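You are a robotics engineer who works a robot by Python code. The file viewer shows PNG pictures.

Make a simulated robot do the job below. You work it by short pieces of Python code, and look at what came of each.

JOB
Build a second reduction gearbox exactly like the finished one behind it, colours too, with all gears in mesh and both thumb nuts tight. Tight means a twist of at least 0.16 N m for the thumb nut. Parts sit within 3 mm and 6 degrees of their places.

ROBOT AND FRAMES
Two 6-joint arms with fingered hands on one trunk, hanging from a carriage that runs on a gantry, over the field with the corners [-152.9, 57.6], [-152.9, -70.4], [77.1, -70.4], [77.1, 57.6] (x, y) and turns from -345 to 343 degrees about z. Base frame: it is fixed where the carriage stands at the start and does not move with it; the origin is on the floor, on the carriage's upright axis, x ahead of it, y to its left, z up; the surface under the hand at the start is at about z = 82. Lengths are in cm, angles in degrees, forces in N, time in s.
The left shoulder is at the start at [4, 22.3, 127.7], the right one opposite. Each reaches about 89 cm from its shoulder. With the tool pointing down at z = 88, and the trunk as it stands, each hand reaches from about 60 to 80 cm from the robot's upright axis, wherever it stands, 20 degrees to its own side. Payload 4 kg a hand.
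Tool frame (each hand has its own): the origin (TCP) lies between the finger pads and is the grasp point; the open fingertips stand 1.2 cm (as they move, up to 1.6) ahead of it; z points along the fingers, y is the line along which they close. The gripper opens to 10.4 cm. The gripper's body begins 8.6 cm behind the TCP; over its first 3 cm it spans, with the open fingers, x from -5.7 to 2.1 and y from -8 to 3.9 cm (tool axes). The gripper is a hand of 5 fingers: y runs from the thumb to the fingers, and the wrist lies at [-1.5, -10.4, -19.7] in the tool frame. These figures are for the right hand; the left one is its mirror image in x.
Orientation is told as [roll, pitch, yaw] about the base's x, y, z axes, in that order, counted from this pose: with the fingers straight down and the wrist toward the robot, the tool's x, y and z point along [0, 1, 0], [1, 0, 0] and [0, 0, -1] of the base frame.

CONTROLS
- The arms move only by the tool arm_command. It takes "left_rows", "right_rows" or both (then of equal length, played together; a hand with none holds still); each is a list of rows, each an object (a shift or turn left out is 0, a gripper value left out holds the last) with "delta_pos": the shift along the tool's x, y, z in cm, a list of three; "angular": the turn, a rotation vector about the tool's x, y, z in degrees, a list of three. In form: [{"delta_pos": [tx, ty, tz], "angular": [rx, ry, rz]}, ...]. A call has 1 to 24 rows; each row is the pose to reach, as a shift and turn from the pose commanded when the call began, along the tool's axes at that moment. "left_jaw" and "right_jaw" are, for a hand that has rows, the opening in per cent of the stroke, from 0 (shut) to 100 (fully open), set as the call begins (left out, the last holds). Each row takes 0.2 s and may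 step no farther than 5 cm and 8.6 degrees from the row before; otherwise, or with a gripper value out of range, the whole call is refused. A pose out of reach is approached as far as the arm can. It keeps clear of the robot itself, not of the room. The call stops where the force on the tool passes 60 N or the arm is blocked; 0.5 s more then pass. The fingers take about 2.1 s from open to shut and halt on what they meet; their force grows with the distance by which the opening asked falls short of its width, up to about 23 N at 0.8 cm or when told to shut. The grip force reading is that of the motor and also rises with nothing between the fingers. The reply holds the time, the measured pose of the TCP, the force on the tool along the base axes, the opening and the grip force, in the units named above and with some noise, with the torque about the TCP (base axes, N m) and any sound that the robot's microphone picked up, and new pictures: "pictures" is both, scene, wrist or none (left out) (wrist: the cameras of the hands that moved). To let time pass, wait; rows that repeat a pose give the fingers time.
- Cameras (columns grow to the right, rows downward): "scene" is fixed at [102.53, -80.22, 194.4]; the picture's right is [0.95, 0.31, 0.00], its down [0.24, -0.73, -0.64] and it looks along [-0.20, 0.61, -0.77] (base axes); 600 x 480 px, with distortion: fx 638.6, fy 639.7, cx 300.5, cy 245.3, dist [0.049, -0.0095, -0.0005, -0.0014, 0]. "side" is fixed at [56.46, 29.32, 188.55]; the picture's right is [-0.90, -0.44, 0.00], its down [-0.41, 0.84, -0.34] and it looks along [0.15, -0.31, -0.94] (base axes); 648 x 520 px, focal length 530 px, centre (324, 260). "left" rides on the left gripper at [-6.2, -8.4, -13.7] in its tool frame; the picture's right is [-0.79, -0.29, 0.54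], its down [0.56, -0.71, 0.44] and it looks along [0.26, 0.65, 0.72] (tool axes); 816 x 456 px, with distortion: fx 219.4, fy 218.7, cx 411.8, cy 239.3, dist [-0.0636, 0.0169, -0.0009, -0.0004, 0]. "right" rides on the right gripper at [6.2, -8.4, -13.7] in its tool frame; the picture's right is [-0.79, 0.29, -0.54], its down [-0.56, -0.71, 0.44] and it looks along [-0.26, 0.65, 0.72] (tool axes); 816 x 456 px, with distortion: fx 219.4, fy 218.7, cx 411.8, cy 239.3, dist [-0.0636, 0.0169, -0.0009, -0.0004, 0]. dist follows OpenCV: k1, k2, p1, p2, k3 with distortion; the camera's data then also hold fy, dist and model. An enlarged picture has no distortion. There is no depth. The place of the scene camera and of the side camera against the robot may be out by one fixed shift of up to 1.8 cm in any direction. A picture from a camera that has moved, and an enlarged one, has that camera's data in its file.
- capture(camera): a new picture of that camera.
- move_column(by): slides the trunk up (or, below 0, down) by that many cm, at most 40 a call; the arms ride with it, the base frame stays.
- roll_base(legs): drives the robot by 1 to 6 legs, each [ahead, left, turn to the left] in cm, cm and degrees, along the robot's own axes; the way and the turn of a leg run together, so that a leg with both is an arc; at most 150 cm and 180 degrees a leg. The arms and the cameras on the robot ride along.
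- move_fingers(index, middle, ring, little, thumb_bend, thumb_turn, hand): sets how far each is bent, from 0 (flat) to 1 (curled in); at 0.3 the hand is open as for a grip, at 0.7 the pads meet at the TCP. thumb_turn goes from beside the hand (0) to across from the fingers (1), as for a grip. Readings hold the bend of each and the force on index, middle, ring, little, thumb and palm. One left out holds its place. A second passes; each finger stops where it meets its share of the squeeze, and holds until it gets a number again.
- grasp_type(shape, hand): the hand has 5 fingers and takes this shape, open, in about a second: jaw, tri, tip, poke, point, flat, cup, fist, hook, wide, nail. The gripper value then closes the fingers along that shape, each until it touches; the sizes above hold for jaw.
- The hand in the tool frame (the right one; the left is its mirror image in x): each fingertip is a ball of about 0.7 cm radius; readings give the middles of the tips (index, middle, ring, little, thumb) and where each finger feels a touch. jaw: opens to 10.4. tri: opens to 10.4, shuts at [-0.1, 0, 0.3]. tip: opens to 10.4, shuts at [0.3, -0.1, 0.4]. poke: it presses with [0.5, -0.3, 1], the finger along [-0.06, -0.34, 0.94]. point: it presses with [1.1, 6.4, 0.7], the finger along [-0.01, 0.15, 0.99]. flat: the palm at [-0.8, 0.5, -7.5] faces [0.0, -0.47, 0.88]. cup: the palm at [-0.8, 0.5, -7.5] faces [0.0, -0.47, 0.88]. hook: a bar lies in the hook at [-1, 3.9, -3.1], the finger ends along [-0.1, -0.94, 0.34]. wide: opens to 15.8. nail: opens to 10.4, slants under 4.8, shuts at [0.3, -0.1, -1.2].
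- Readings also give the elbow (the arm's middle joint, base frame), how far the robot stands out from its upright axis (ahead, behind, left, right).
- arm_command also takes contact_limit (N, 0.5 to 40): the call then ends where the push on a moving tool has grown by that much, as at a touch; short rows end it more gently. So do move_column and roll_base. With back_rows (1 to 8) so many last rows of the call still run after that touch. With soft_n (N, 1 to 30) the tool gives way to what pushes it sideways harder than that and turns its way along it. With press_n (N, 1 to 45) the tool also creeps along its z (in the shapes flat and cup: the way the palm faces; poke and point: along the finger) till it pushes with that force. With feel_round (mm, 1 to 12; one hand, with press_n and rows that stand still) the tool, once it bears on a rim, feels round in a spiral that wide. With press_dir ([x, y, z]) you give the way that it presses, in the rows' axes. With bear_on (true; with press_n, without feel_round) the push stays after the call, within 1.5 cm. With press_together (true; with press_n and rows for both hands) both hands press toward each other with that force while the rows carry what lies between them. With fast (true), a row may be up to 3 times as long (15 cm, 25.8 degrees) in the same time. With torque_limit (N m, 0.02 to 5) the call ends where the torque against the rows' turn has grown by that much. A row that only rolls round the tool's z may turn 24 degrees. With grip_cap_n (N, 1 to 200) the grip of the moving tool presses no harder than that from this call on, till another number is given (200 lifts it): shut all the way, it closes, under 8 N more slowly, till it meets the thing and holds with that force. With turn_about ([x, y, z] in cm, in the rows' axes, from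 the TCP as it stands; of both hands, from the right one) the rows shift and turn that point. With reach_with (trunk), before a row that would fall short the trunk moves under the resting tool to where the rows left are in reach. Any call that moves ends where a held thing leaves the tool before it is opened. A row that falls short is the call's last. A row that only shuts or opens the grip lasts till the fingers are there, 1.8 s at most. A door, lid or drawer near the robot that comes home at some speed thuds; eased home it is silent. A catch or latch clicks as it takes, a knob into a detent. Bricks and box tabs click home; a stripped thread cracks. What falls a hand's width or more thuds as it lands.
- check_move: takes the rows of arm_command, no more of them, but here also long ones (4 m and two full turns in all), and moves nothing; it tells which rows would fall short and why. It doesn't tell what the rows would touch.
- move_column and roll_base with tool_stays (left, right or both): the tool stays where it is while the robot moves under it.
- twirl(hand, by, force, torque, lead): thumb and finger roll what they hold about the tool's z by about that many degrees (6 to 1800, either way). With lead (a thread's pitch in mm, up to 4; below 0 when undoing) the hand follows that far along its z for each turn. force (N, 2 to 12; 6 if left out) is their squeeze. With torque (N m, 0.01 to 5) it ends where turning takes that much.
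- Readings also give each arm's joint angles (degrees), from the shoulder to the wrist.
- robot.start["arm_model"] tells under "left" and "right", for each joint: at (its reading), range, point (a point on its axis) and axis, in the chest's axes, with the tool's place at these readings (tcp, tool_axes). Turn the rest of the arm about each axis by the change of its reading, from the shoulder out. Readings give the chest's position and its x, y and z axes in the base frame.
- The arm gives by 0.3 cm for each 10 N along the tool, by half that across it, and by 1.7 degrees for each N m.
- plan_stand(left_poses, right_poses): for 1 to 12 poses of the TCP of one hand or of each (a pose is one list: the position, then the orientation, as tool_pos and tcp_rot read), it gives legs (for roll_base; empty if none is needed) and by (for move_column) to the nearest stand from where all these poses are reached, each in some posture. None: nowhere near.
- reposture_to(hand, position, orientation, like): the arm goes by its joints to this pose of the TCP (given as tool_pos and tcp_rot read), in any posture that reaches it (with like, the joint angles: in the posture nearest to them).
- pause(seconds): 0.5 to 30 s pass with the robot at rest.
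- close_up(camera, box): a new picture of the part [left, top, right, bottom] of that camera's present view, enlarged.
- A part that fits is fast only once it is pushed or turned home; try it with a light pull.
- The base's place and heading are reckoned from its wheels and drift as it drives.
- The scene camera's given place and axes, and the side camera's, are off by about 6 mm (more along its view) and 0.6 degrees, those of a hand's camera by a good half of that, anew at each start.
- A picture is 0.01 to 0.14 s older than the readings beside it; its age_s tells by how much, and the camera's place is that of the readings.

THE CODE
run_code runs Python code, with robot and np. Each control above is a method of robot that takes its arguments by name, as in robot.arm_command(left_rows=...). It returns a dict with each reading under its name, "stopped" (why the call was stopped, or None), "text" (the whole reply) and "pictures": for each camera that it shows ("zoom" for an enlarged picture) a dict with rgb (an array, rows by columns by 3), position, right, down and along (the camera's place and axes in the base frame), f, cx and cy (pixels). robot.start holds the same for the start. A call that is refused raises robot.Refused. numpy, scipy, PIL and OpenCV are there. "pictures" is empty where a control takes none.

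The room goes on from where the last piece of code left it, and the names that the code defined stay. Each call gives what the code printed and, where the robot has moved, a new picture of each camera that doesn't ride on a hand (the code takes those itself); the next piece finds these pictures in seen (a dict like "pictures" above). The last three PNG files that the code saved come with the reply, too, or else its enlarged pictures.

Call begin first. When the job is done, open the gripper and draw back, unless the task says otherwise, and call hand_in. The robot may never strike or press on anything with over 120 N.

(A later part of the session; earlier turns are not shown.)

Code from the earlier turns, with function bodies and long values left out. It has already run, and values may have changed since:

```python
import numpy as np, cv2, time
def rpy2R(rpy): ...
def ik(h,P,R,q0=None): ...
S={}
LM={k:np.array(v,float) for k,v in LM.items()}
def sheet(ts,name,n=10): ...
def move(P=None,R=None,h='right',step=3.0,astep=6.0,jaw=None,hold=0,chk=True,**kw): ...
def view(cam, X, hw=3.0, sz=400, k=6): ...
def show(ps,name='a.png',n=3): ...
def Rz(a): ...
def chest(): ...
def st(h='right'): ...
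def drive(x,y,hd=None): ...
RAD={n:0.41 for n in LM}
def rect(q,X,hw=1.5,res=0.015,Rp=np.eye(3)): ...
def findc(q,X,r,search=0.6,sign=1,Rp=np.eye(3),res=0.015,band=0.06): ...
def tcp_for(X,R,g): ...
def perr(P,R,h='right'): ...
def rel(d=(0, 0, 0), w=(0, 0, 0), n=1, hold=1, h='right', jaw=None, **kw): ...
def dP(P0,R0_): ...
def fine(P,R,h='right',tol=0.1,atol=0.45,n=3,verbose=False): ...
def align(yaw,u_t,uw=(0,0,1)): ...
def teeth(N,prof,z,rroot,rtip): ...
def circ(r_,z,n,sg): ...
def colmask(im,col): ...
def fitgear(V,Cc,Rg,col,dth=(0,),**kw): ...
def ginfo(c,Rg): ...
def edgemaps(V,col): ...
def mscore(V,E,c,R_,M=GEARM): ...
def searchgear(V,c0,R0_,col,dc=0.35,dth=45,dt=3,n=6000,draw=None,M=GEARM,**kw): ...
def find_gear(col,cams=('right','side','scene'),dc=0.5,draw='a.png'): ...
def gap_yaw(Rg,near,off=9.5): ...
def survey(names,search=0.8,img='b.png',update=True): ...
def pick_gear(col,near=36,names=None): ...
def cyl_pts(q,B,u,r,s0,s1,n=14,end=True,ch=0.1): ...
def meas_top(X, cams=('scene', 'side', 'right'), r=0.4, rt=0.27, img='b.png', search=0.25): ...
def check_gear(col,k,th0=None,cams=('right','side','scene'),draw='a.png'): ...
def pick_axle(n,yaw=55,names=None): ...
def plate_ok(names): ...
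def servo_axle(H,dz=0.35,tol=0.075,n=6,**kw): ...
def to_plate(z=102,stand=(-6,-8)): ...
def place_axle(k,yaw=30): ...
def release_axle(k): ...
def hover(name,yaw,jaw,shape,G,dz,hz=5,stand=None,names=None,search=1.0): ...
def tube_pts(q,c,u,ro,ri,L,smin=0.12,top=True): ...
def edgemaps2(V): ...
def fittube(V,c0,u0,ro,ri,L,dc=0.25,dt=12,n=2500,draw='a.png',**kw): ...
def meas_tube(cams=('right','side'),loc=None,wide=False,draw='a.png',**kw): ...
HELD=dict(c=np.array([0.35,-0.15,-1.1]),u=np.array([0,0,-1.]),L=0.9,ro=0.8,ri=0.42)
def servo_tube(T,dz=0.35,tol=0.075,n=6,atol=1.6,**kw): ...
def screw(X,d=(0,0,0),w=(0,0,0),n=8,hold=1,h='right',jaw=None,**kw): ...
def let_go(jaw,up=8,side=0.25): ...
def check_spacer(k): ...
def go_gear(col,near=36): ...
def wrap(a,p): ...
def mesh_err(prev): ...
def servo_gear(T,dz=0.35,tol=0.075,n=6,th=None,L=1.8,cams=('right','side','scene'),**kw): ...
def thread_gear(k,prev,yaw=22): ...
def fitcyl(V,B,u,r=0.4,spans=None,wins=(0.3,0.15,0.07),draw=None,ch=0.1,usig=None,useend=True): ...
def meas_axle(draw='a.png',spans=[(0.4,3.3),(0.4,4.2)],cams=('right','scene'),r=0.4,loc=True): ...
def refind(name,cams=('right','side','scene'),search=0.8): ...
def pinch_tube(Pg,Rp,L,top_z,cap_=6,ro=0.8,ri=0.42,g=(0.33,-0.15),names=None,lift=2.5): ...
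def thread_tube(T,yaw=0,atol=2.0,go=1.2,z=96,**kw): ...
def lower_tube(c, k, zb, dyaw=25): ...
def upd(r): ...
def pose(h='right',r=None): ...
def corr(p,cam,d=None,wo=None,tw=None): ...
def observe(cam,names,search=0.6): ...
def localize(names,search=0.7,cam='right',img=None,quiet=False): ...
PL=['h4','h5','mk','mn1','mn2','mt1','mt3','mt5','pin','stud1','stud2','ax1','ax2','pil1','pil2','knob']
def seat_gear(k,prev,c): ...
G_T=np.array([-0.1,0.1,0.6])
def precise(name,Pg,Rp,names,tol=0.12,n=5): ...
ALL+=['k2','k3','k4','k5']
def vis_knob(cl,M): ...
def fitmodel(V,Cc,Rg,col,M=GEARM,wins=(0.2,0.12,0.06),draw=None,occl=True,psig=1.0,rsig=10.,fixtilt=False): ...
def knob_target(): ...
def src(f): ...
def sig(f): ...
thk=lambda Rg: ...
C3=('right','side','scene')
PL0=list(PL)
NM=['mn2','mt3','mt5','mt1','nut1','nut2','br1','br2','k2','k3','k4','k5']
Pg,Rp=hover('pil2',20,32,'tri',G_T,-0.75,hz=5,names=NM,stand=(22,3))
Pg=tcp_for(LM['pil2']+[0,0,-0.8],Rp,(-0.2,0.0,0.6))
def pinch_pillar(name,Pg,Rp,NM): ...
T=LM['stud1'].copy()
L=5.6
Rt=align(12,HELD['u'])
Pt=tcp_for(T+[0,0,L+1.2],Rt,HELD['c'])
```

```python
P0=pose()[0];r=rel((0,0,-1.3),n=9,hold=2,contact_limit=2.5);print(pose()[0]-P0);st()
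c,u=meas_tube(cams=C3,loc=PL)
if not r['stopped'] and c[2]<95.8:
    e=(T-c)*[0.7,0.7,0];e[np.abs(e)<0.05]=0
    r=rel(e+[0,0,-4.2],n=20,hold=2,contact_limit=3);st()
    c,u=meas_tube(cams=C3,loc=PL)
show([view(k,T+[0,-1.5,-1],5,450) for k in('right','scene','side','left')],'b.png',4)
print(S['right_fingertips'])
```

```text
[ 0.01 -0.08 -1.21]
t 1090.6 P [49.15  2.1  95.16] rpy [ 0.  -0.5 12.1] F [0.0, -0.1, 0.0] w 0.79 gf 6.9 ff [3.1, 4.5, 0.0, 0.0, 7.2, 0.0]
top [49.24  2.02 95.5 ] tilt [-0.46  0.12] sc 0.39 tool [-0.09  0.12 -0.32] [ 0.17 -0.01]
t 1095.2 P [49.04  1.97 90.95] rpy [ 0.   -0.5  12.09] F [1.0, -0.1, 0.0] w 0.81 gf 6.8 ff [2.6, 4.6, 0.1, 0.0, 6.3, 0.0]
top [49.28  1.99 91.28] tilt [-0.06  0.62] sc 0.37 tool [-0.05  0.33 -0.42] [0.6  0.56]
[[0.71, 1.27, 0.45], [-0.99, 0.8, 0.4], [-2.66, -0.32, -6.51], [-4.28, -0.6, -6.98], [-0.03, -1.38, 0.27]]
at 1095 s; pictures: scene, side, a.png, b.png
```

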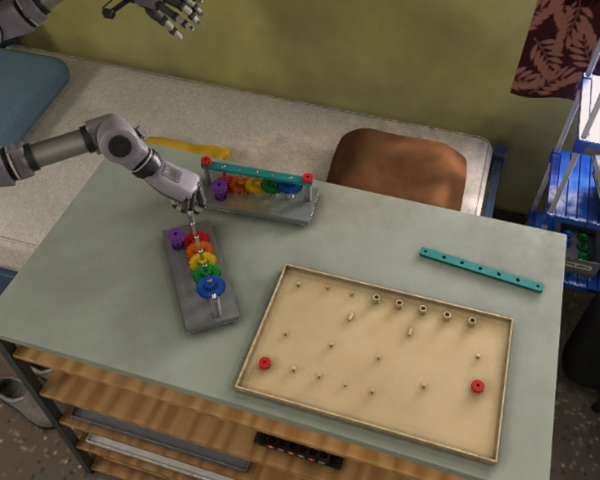

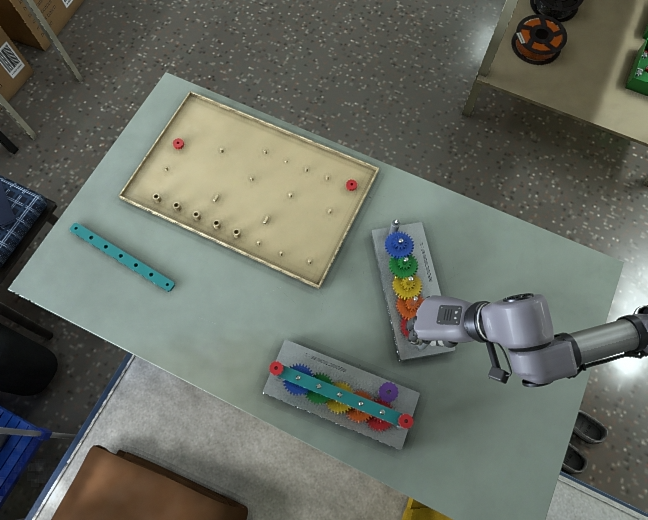

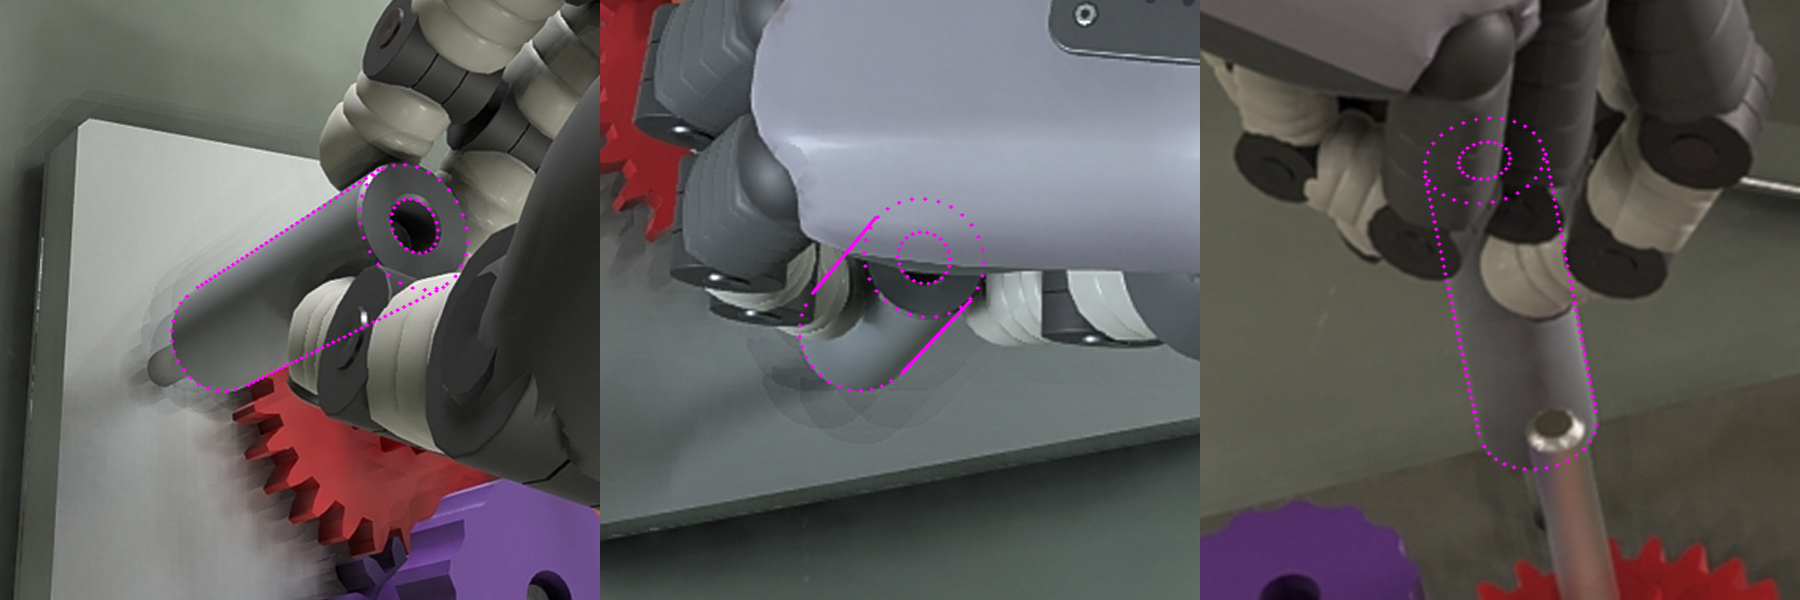

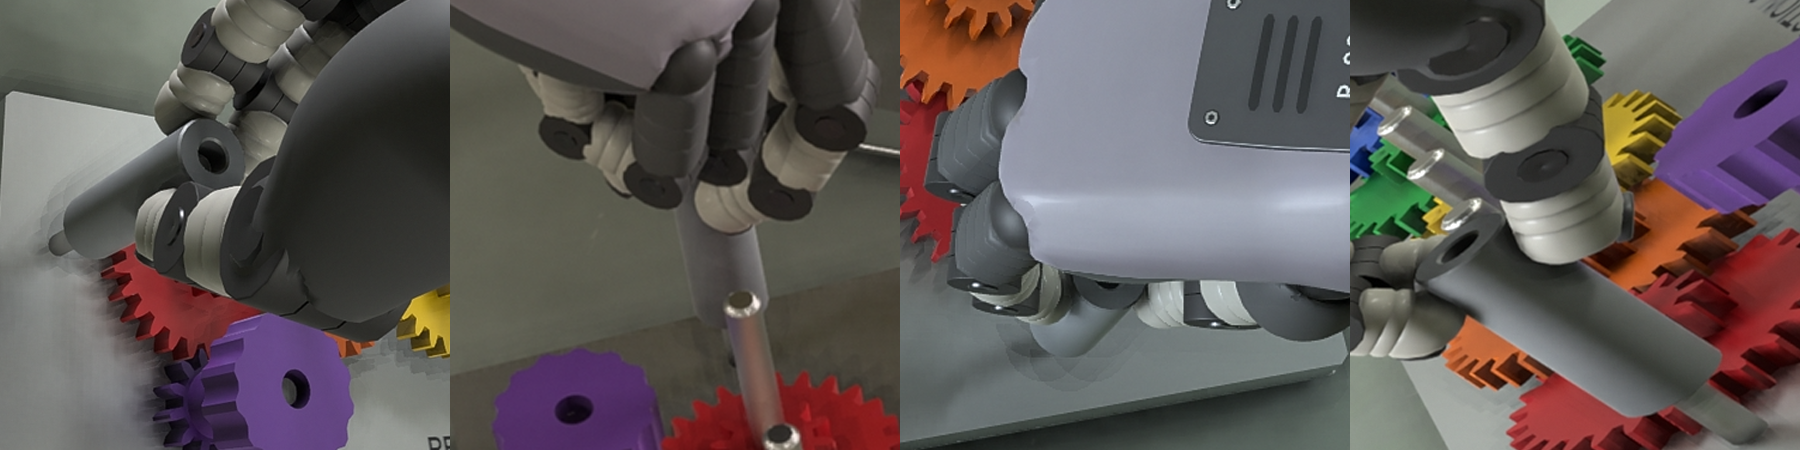

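```python
r=rel((0.05,0.0,-2.0),n=14,hold=2,contact_limit=3);st()
c,u=meas_tube(cams=C3,loc=PL)
assert c[2]<89.8
r=rel(jaw=24,hold=5);st()
r=rel((0,0,8),n=14,hold=0,contact_limit=4);assert not r['stopped']
P,R=pose();move([P[0],P[1],101],R,step=2);move([62,-8,103],[0,0,25],step=2,hold=2)
PL+=['stud1'];localize(PL)
X=np.array([T[0],T[1],89.22]);V=[view(k,X-[0,0,1.5],4.5,600) for k in C3]
c,u,sc=fittube(V,X,np.array([0,0,1.]),0.85,0.34,5.6,dc=0.15,dt=1,n=500,draw='b.png');print(c-X,np.degrees(u[:2]),sc)
plate_ok(['stud1','nk','ax1'])
```

```text
t 1098.6 P [49.11  2.14 88.93] rpy [ 0.  -0.5 12. ] F [-0.4, -1.0, 0.0] w 0.86 gf 5.1 ff [2.2, 4.0, 0.1, 0.0, 4.8, 0.0]
top [49.29  1.96 89.29] tilt [-0.03  0.41] sc 0.29 tool [-0.11  0.07 -0.23] [0.39 0.53]
t 1101.0 P [49.21  2.05 89.07] rpy [ 0.   -0.6  12.01] F [-0.6, 1.2, -0.1] w 2.32 gf 0.0 ff [0.0, 0.0, 0.0, 0.0, 0.0, 0.0]
loc shift [ 0.09  0.03  0.02  0.15 -0.01 -0.03] good ['mk', 'mn2', 'mt1', 'mt3', 'mt5', 'stud2', 'ax1', 'ax2', 'nk', 'stud1'] bad []
[ 0.05  0.03 -0.01] [ 0.07 -0.13] 0.6679721708305565
plate check [[0.0, 0.0, 0.0], [-0.01, 0.0, 0.0], [0.0, 0.0, 0.0]]
at 1108 s; pictures: scene, side, a.png, b.png
```

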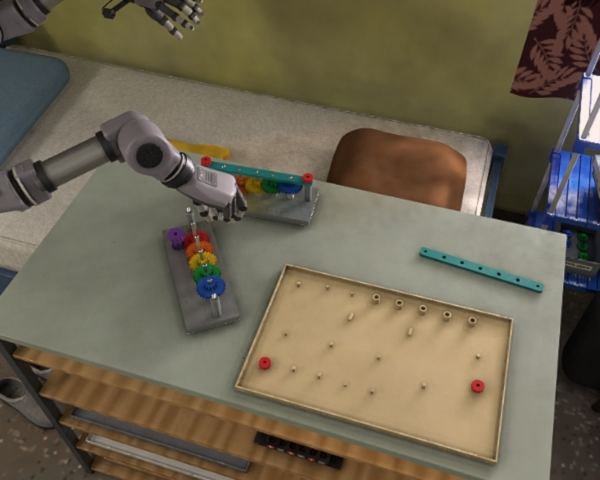

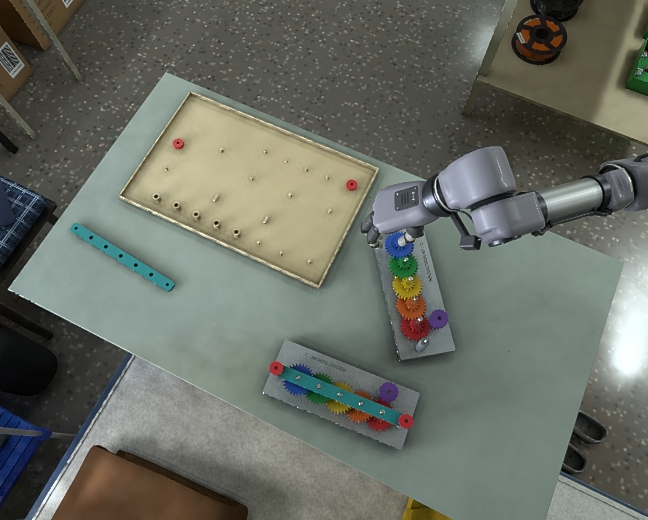

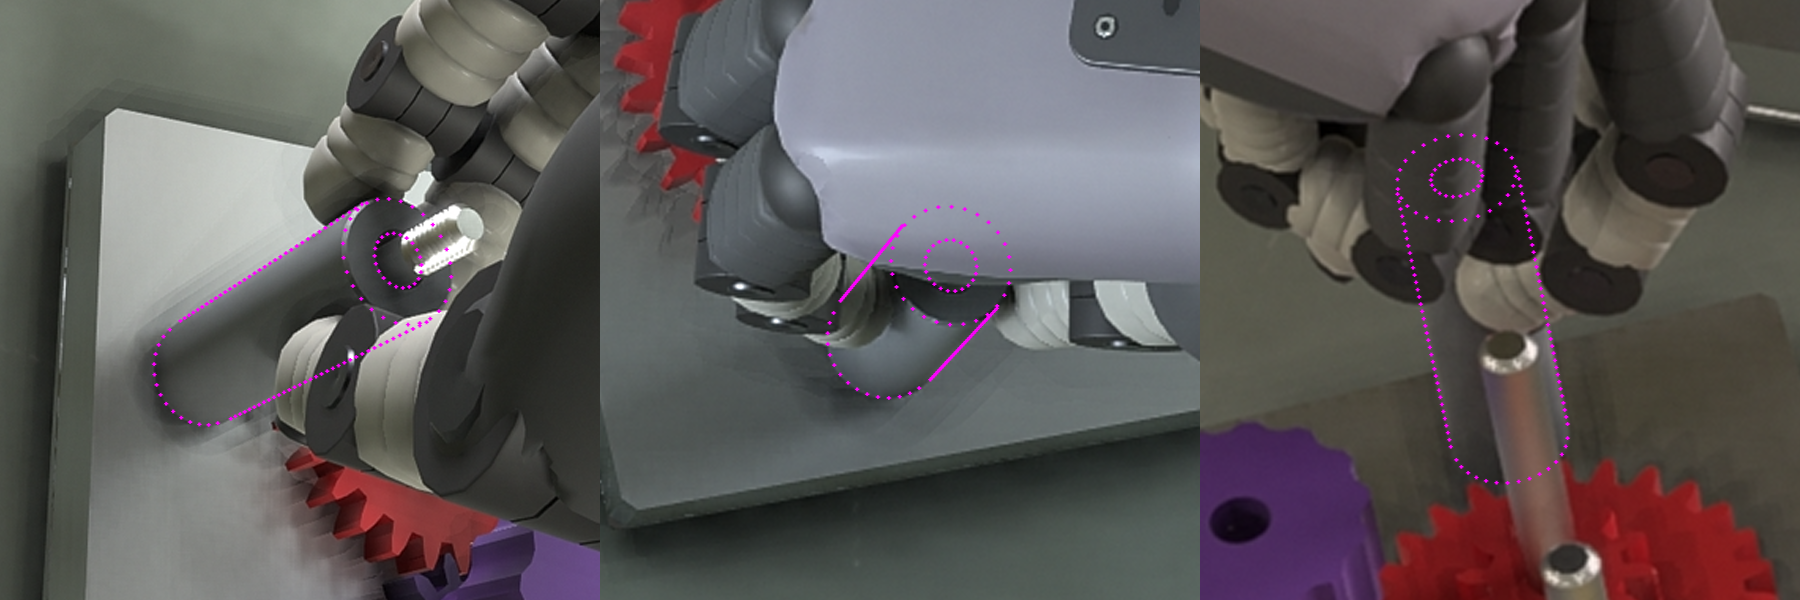

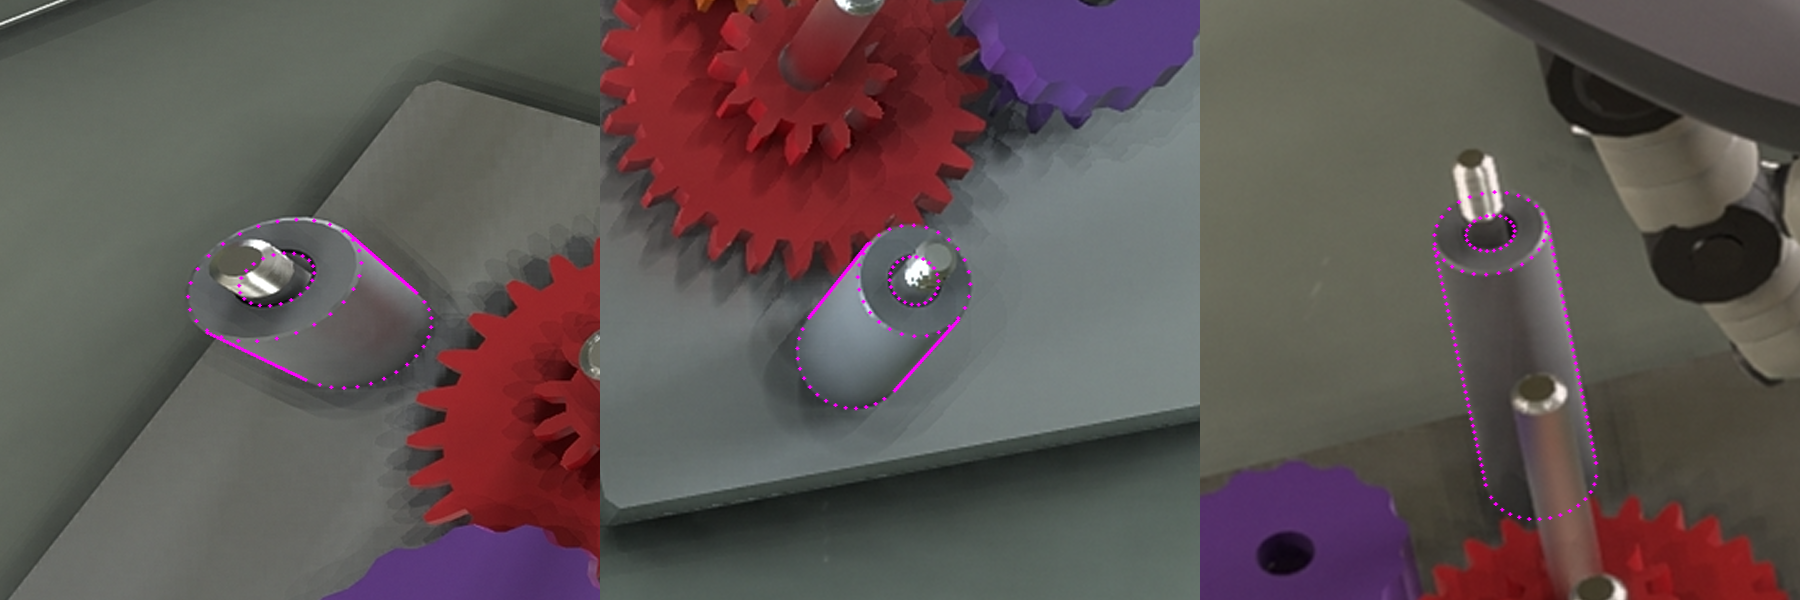

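```python
B1,B2=LM['br1'],LM['br2'];BC=(B1+B2)/2;bd=(B2-B1)/np.linalg.norm(B2-B1);bn=np.array([-bd[1],bd[0],0]);print(BC,np.degrees(np.arctan2(bd[1],bd[0])),np.linalg.norm(B2-B1))
HS=np.array([-12.36,-8.12,-4.06,0,4.06,8.12,12.36]);HR=np.array([.35,.45,.45,.45,.45,.45,.35])
Rb=np.c_[bd,bn,[0,0,1]]
ims=[]
for cam in('side','scene'):
    row=[];res=[]
    for s,r_ in zip(HS,HR):
        X=BC+s*bd;q=view(cam,X,2.2,400);f=findc(q,X,r_,0.4);res.append(np.r_[(Rb.T@(f['P']-BC))[:2],f['r']]);row.append(cv2.resize(rect(q,X,1.6,0.0125,Rb),(256,256)))
    print(cam,np.round(res,2).tolist());ims+=row
M1,M2=LM['mn1'],LM['mn2'];md=(M2-M1)/np.linalg.norm(M2-M1);Rm=np.c_[md,[-md[1],md[0],0],[0,0,1]];MC=(M1+M2)/2;MC[2]=90.02
for s in HS: ims.append(cv2.resize(rect(view('side',MC+s*md,2.2,400),MC+s*md,1.6,0.0125,Rm),(256,256)))
sheet(ims,'a.png',7)
def reach_at(cx,cy,hd,P,yaw):
    C,Rc=chest();h0=np.degrees(np.arctan2(Rc[1,0],Rc[0,0]));Rn=Rz(hd-h0)@Rc;Cn=np.array([cx,cy,C[2]])
    return ik('right',Rn.T@(np.array(P)-Cn),Rn.T@rpy2R([0,0,yaw]),S['right_joint angles'])
for cx,cy,hd in[(50,0,40),(54,-8,50),(58,-20,60),(60,-25,66),(66,-30,75)]:
    for z in(82,100):
        q,e,m=reach_at(cx,cy,hd,[BC[0],BC[1],z],84.7);print(cx,cy,hd,z,np.round(q),e,m)
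print(S['right_joint angles'],S['left_elbow'] if 'left_elbow' in S else [k for k in S if 'elbow' in k])
```

```text
[113.84  11.3   82.42] -5.272718918685533 24.71749460267127
side [[-12.35, -0.0, 0.36], [-8.12, -0.0, 0.45], [-4.06, -0.0, 0.45], [0.0, -0.0, 0.45], [4.06, -0.0, 0.45], [8.12, -0.01, 0.45], [12.36, -0.01, 0.36]]
scene [[-12.35, -0.01, 0.36], [-8.11, -0.01, 0.45], [-4.06, -0.01, 0.45], [0.0, -0.0, 0.45], [4.06, 0.01, 0.45], [8.12, 0.01, 0.45], [12.36, 0.01, 0.36]]
50 0 40 82 [ 29.  14.   0.  45.  48. -57. -69.] 0.0012240543170351987 36.543515008610854
50 0 40 100 [ 22.  19.   0.  88.  45. -83. -43.] 0.0005029607662921508 32.39254541007277
54 -8 50 82 [ 18.  15.   0.  62.  43. -55. -53.] 0.01576025494183016 37.55057748377966
54 -8 50 100 [ 14.  22.   0.  97.  42. -79. -30.] 0.0011306743469125147 36.307566851980724
58 -20 60 82 [ 18.  12.   0.  61.  35. -49. -41.] 0.0005424968366286246 34.62359335105431
58 -20 60 100 [ 15.  17.   0.  96.  32. -77. -22.] 0.008357363614637544 38.26713442104386
60 -25 66 82 [ 18.  12.   0.  61.  32. -47. -34.] 0.009252804223059689 35.328819213580196
60 -25 66 100 [ 14.  18.   0.  96.  29. -75. -16.] 0.0014868639998191944 40.255289293134055
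66 -30 75 82 [ 10.  12.   0.  69.  24. -45. -20.] 0.01508779745311828 35.46522617512504
66 -30 75 100 [  8.  20.   0. 103.  24. -74.  -5.] 0.006331053260565972 41.12479024924214
[4.6, 41.3, 0.0, 97.9, 28.5, -66.3, 22.3] [-7.68, 22.03, 111.96]
at 1108 s; pictures: a.png
```

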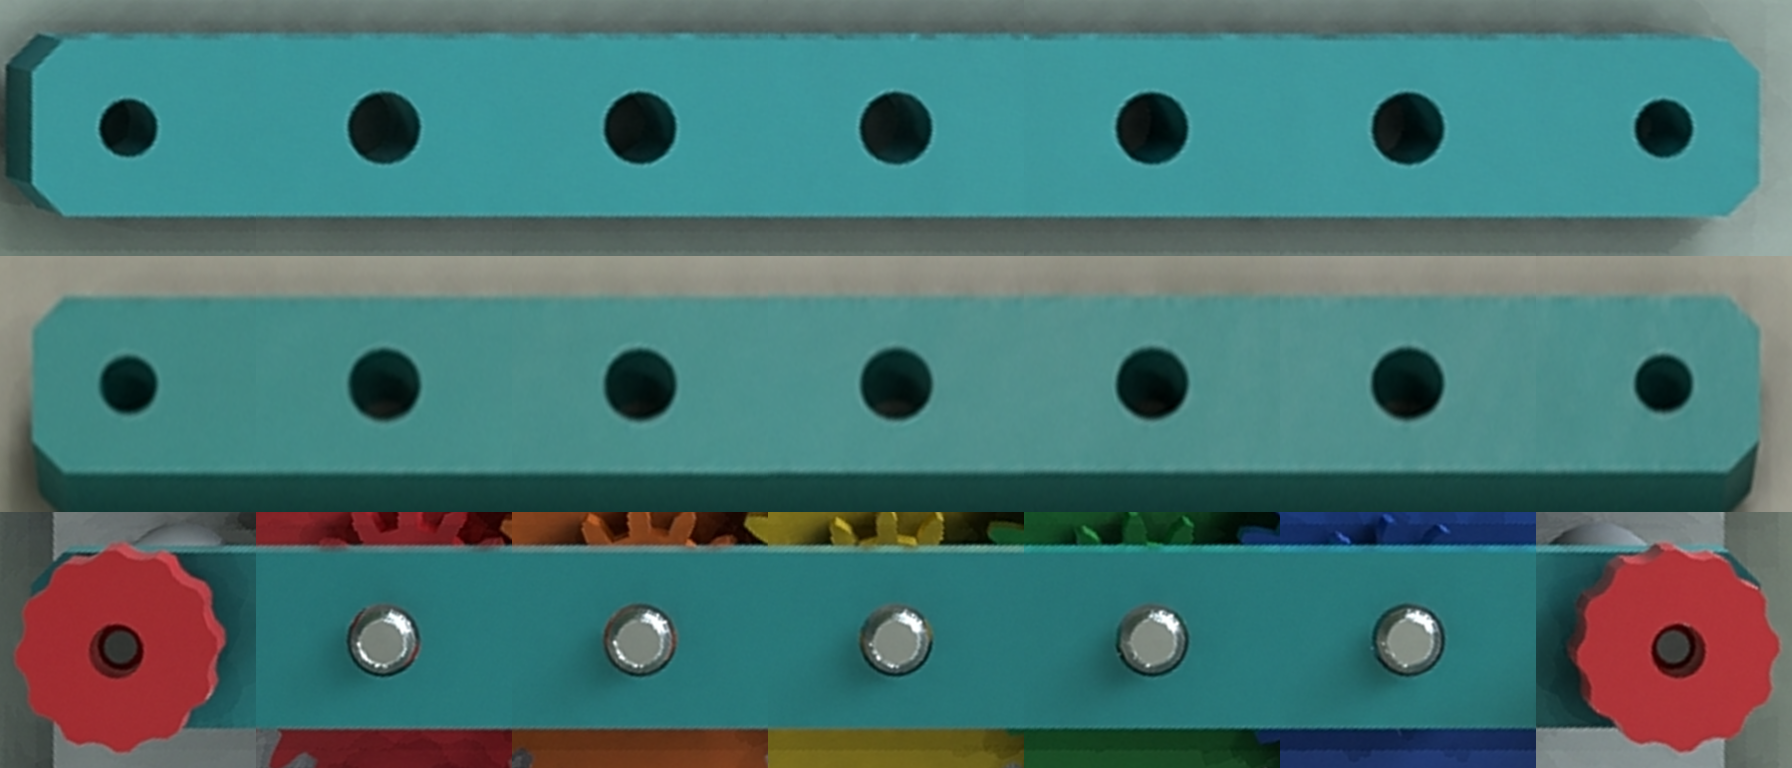

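```python
upd(robot.grasp_type(shape='nail',hand='right'))
for j in(21,26,32):
    rel(jaw=j,hold=5);tp=np.array(S['right_fingertips']);print(j,S['right_width'],tp[0],tp[4],tp[1],(tp[0]+tp[4])/2,np.degrees(np.arctan2(tp[0][0]-tp[4][0],tp[0][1]-tp[4][1])))
for yw in (75,85,95):
  for z in(82,100):
    q,e,m=reach_at(55,-6,40,[BC[0],BC[1],z],yw);print(yw,z,np.round(q),round(e,3),round(m))
C,_=chest();print(C)
```

```text
21 2.16 [ 0.68  1.69 -1.12] [ 0.14 -1.9  -1.3 ] [-0.95 -0.45 -4.71] [ 0.41 -0.1  -1.21] 8.55417712301993
26 2.69 [ 0.84  1.99 -1.2 ] [ 0.07 -2.12 -1.43] [-0.95 -0.45 -4.71] [ 0.45 -0.07 -1.31] 10.611238091036741
32 3.37 [ 0.81  2.31 -1.21] [-0.01 -2.61 -1.32] [-0.95 -0.45 -4.71] [ 0.4  -0.15 -1.27] 9.462322208025618
75 82 [ 21.   4.   0.  59.  31. -53. -49.] 0.013 27
75 100 [ 19.   6.   0.  94.  26. -82. -32.] 0.004 29
85 82 [ 25.   6.   0.  54.  38. -57. -61.] 0.008 29
85 100 [ 21.   8.   0.  92.  33. -85. -41.] 0.0 30
95 82 [ 29.   7.   0.  47.  42. -61. -73.] 0.006 30
95 100 [ 24.   9.   0.  88.  39. -89. -50.] 0.01 26
[ -9.69  -1.68 143.58]
at 1115 s; pictures: scene, side
```

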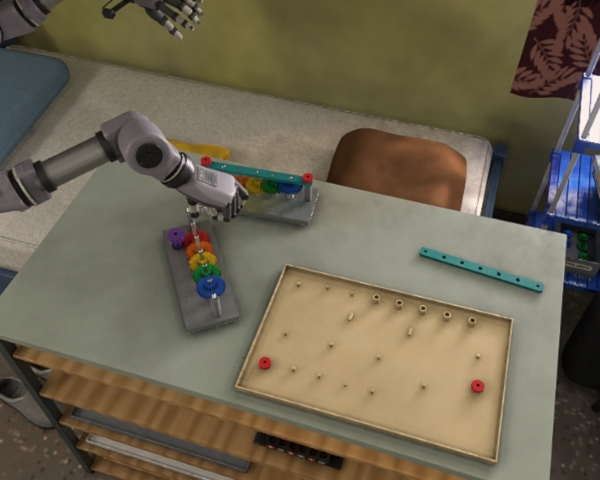

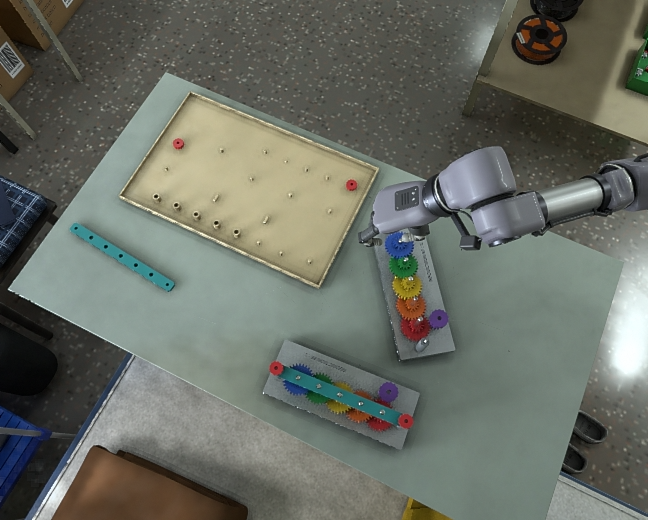

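```python
for i,s in enumerate(HS):
    LM['b%d'%i]=BC+s*bd;RAD['b%d'%i]=0.36 if i in(0,6) else 0.45
BN=['b%d'%i for i in range(7)]
NM=BN+['k2','k3','k4','k5','nut2','mn2']
C,_=chest();move([C[0]+60,C[1]+12,101],[0,0,60],step=2,astep=5)
drive(55,-6)
survey(['br1','br2'],update=False)
YB=75.2;Rp=rpy2R([0,0,YB]);G_N=np.array([0.41,-0.12,-0.4])
Pg=tcp_for([BC[0],BC[1],81.6+0.25],Rp,G_N);print(Pg)
move(Pg+[0,0,10],Rp,step=2,hold=2);localize(NM,img='c.png');localize(NM,search=0.4)
move(Pg+[0,0,3],Rp,step=1.5,hold=2);localize(NM,search=0.4);fine(Pg+[0,0,3],Rp);st()
show([view(k,BC+[0,0,1],7,450) for k in('right','scene','side','left')],'a.png',4)
```

```text
br1 [101.54  12.42  82.42] moved [ 0.   -0.01  0.  ] 2 [ 0.   -0.01  0.  ]
br2 [126.15  10.16  82.42] moved [-0. -0.  0.] 2 [-0.    0.01  0.  ]
[114.27  11.31  81.45]
loc shift [ 0.39 -0.08 -0.   -0.04 -0.   -0.01] good ['b0', 'b1', 'b2', 'b3', 'b4'] bad []
loc shift [-0.   -0.   -0.   -0.02 -0.   -0.01] good ['b0', 'b1', 'b2', 'b3', 'b4'] bad []
loc shift [-0.16 -0.04 -0.01  0.03  0.    0.03] good ['b0', 'b1', 'b2', 'b3', 'b6'] bad []
t 1127.5 P [114.38  11.25  84.51] rpy [ 0.2  -0.1  75.13] F [-0.2, 0.4, 0.1] w 3.37 gf 0.2 ff [0.0, 0.0, 0.0, 0.0, 0.0, 0.0]
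at 1128 s; pictures: scene, side, b.png, c.png, a.png
```

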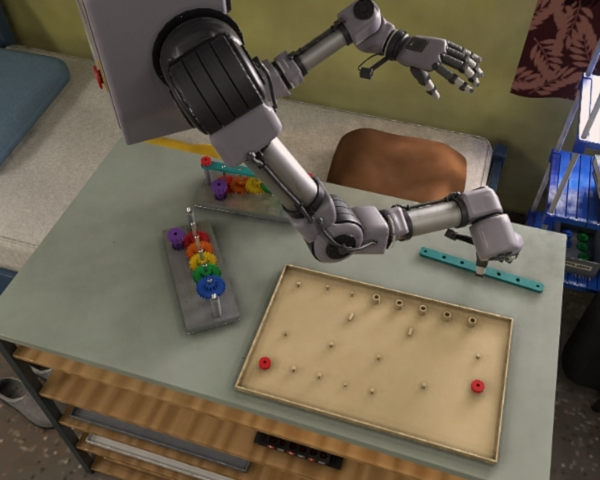

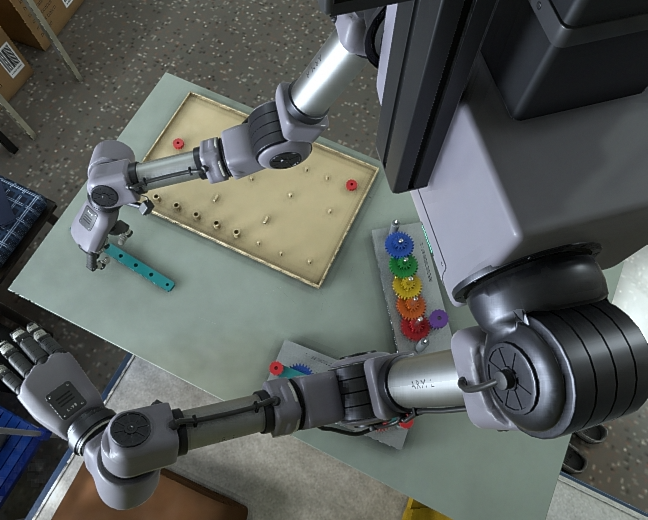

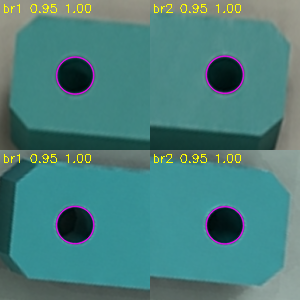

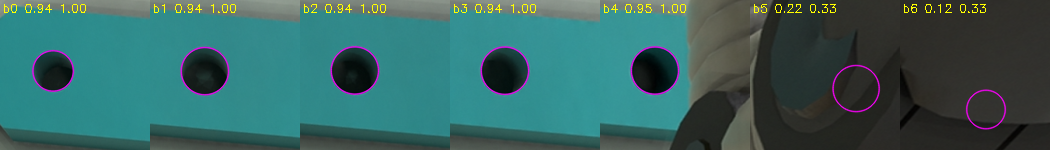

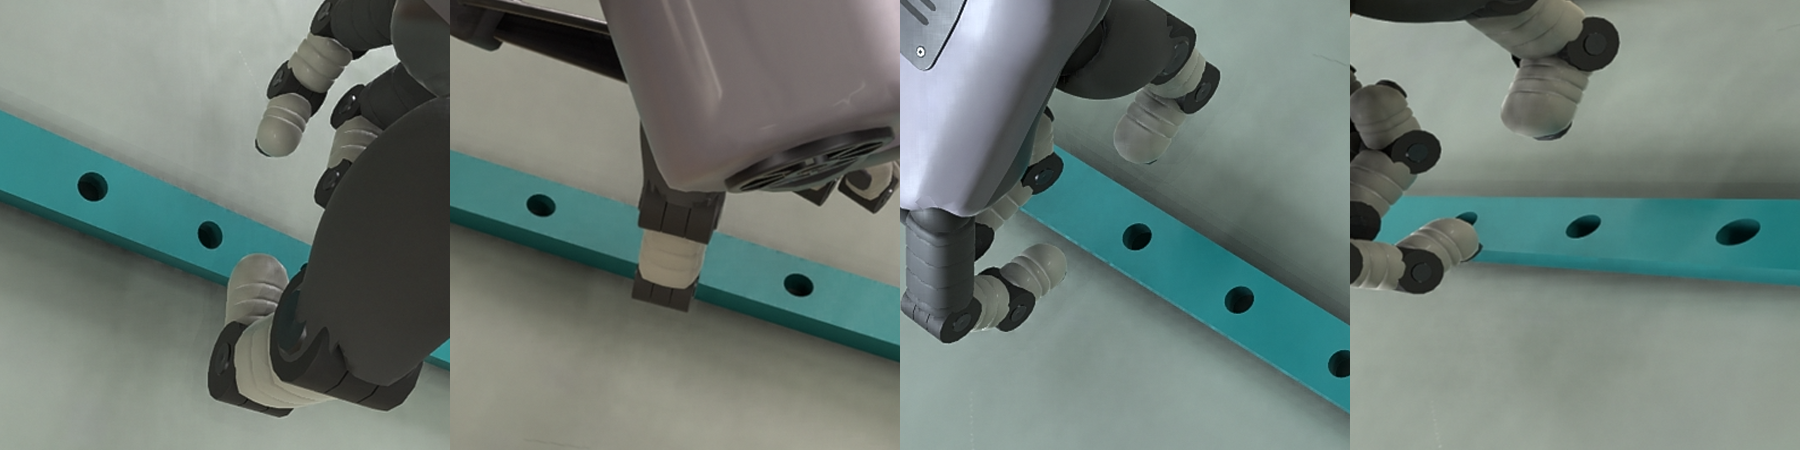

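```python
r=move(Pg+[0,0,1.2],Rp,step=0.6,hold=2,contact_limit=3);assert not r['stopped']
precise('',Pg+[0,0,1.2],Rp,NM,tol=0.1)
r=move(Pg+[0,0,0.4],Rp,step=0.4,hold=2,contact_limit=3);assert not r['stopped']
precise('',Pg+[0,0,0.4],Rp,NM,tol=0.09);st()
r=rel(hold=7,press_n=3);st();print(S['right_fingertips'],S.get('right_touch'))
localize(NM,search=0.4);print(perr(Pg,Rp))
show([view(k,BC+[0,0,0],4,450) for k in('right','scene','side','left')],'a.png',4)
```

```text
err [-0.05 -0.16  0.05]
   err [-0.03  0.01  0.13]
   err [ 0.04 -0.09 -0.06]
   err [ 0.05 -0.09 -0.05]
   err [0.03 0.01 0.04]
t 1132.1 P [114.24  11.3   81.81] rpy [-0.47 -0.1  75.03] F [-0.3, -0.4, 0.4] w 3.37 gf 0.0 ff [0.1, 0.0, 0.0, 0.1, 0.1, 0.0]
t 1133.9 P [114.35  11.34  81.34] rpy [-0.5  -0.1  75.23] F [0.0, -1.1, 2.7] w 3.34 gf 0.1 ff [1.2, 0.0, 0.1, 0.0, 1.2, 0.0]
[[0.79, 2.22, -1.16], [-0.95, -0.45, -4.71], [-2.64, -0.63, -5.5], [-4.22, -1.08, -6.19], [0.11, -2.55, -1.33]] [[1.19, 1.76, -0.44], None, None, None, [0.61, -2.06, -0.54]]
loc shift [-0.1   0.14  0.05  0.04 -0.   -0.  ] good ['b0', 'b1', 'b2', 'b3', 'b6'] bad []
(array([ 0.02, -0.18,  0.05]), array([ 0.03,  0.51, -0.07]))
at 1134 s; pictures: scene, side, a.png
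```

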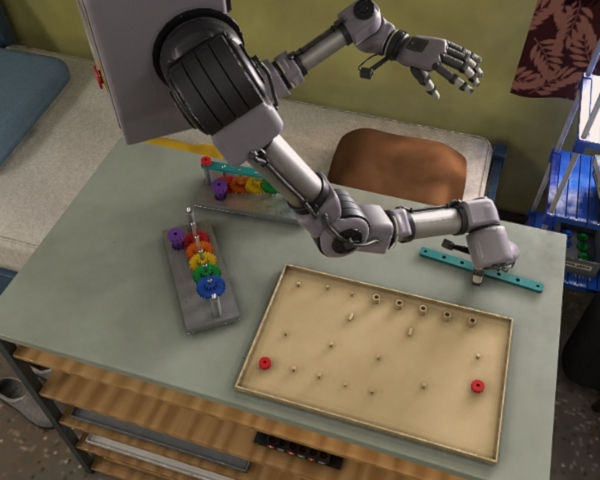

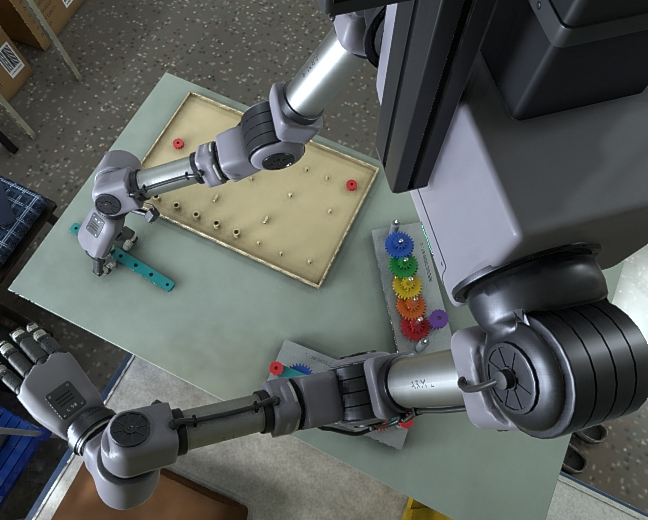

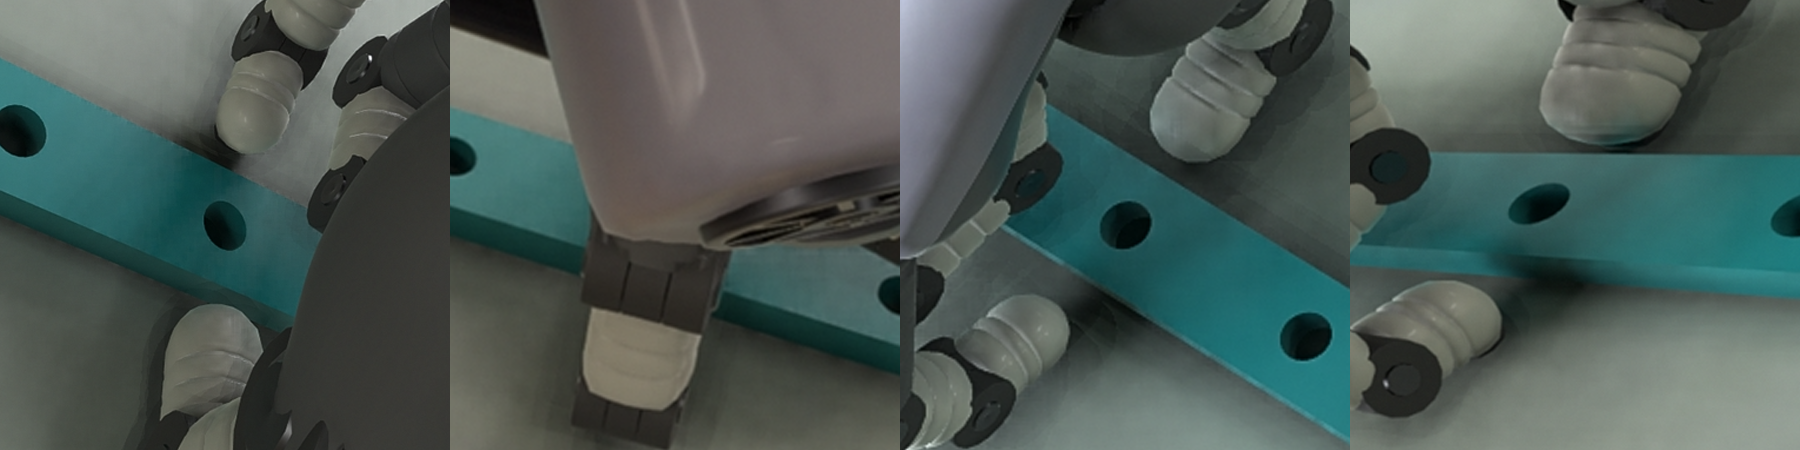

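```python
r=rel(jaw=0,hold=9,grip_cap_n=8,press_n=3);st();print(S['right_fingertips'],S.get('right_touch'))
V=[view(k,BC+[0,0,0],4,450) for k in('right','scene','side','left')]
r=rel((0,0,1.2),n=4,hold=3);st();print(S['right_fingertips'],S.get('right_touch'))
V+=[view(k,BC+[0,0,1],4,450) for k in('right','scene','side','left')]
show(V,'a.png',4)
show([view(k,BC+[0,0,1],15,800) for k in('scene','side')],'b.png',2)
```

```text
t 1136.1 P [114.3   11.39  81.43] rpy [-0.4   0.   75.27] F [-0.2, -0.3, 3.7] w 1.83 gf 7.7 ff [8.7, 0.1, 0.0, 0.0, 9.1, 0.1]
[[0.67, 1.33, -1.29], [-0.9, -0.29, -5.66], [-2.72, -0.62, -6.47], [-4.19, -0.89, -6.94], [0.01, -1.74, -1.43]] [[0.44, 1.04, -0.85], None, None, None, [0.22, -1.27, -1.17]]
t 1137.6 P [114.42  11.46  82.49] rpy [-0.5   0.   75.17] F [-0.2, 1.5, -0.9] w 1.8 gf 8.0 ff [6.7, 0.1, 0.0, 0.1, 6.6, 0.0]
[[0.67, 1.43, -1.19], [-1.02, -0.32, -5.87], [-2.65, -0.47, -6.51], [-4.3, -0.83, -7.08], [0.01, -1.74, -1.43]] [[0.5, 0.94, -1.03], None, None, None, [0.16, -1.31, -1.35]]
at 1138 s; pictures: scene, side, a.png, b.png
```

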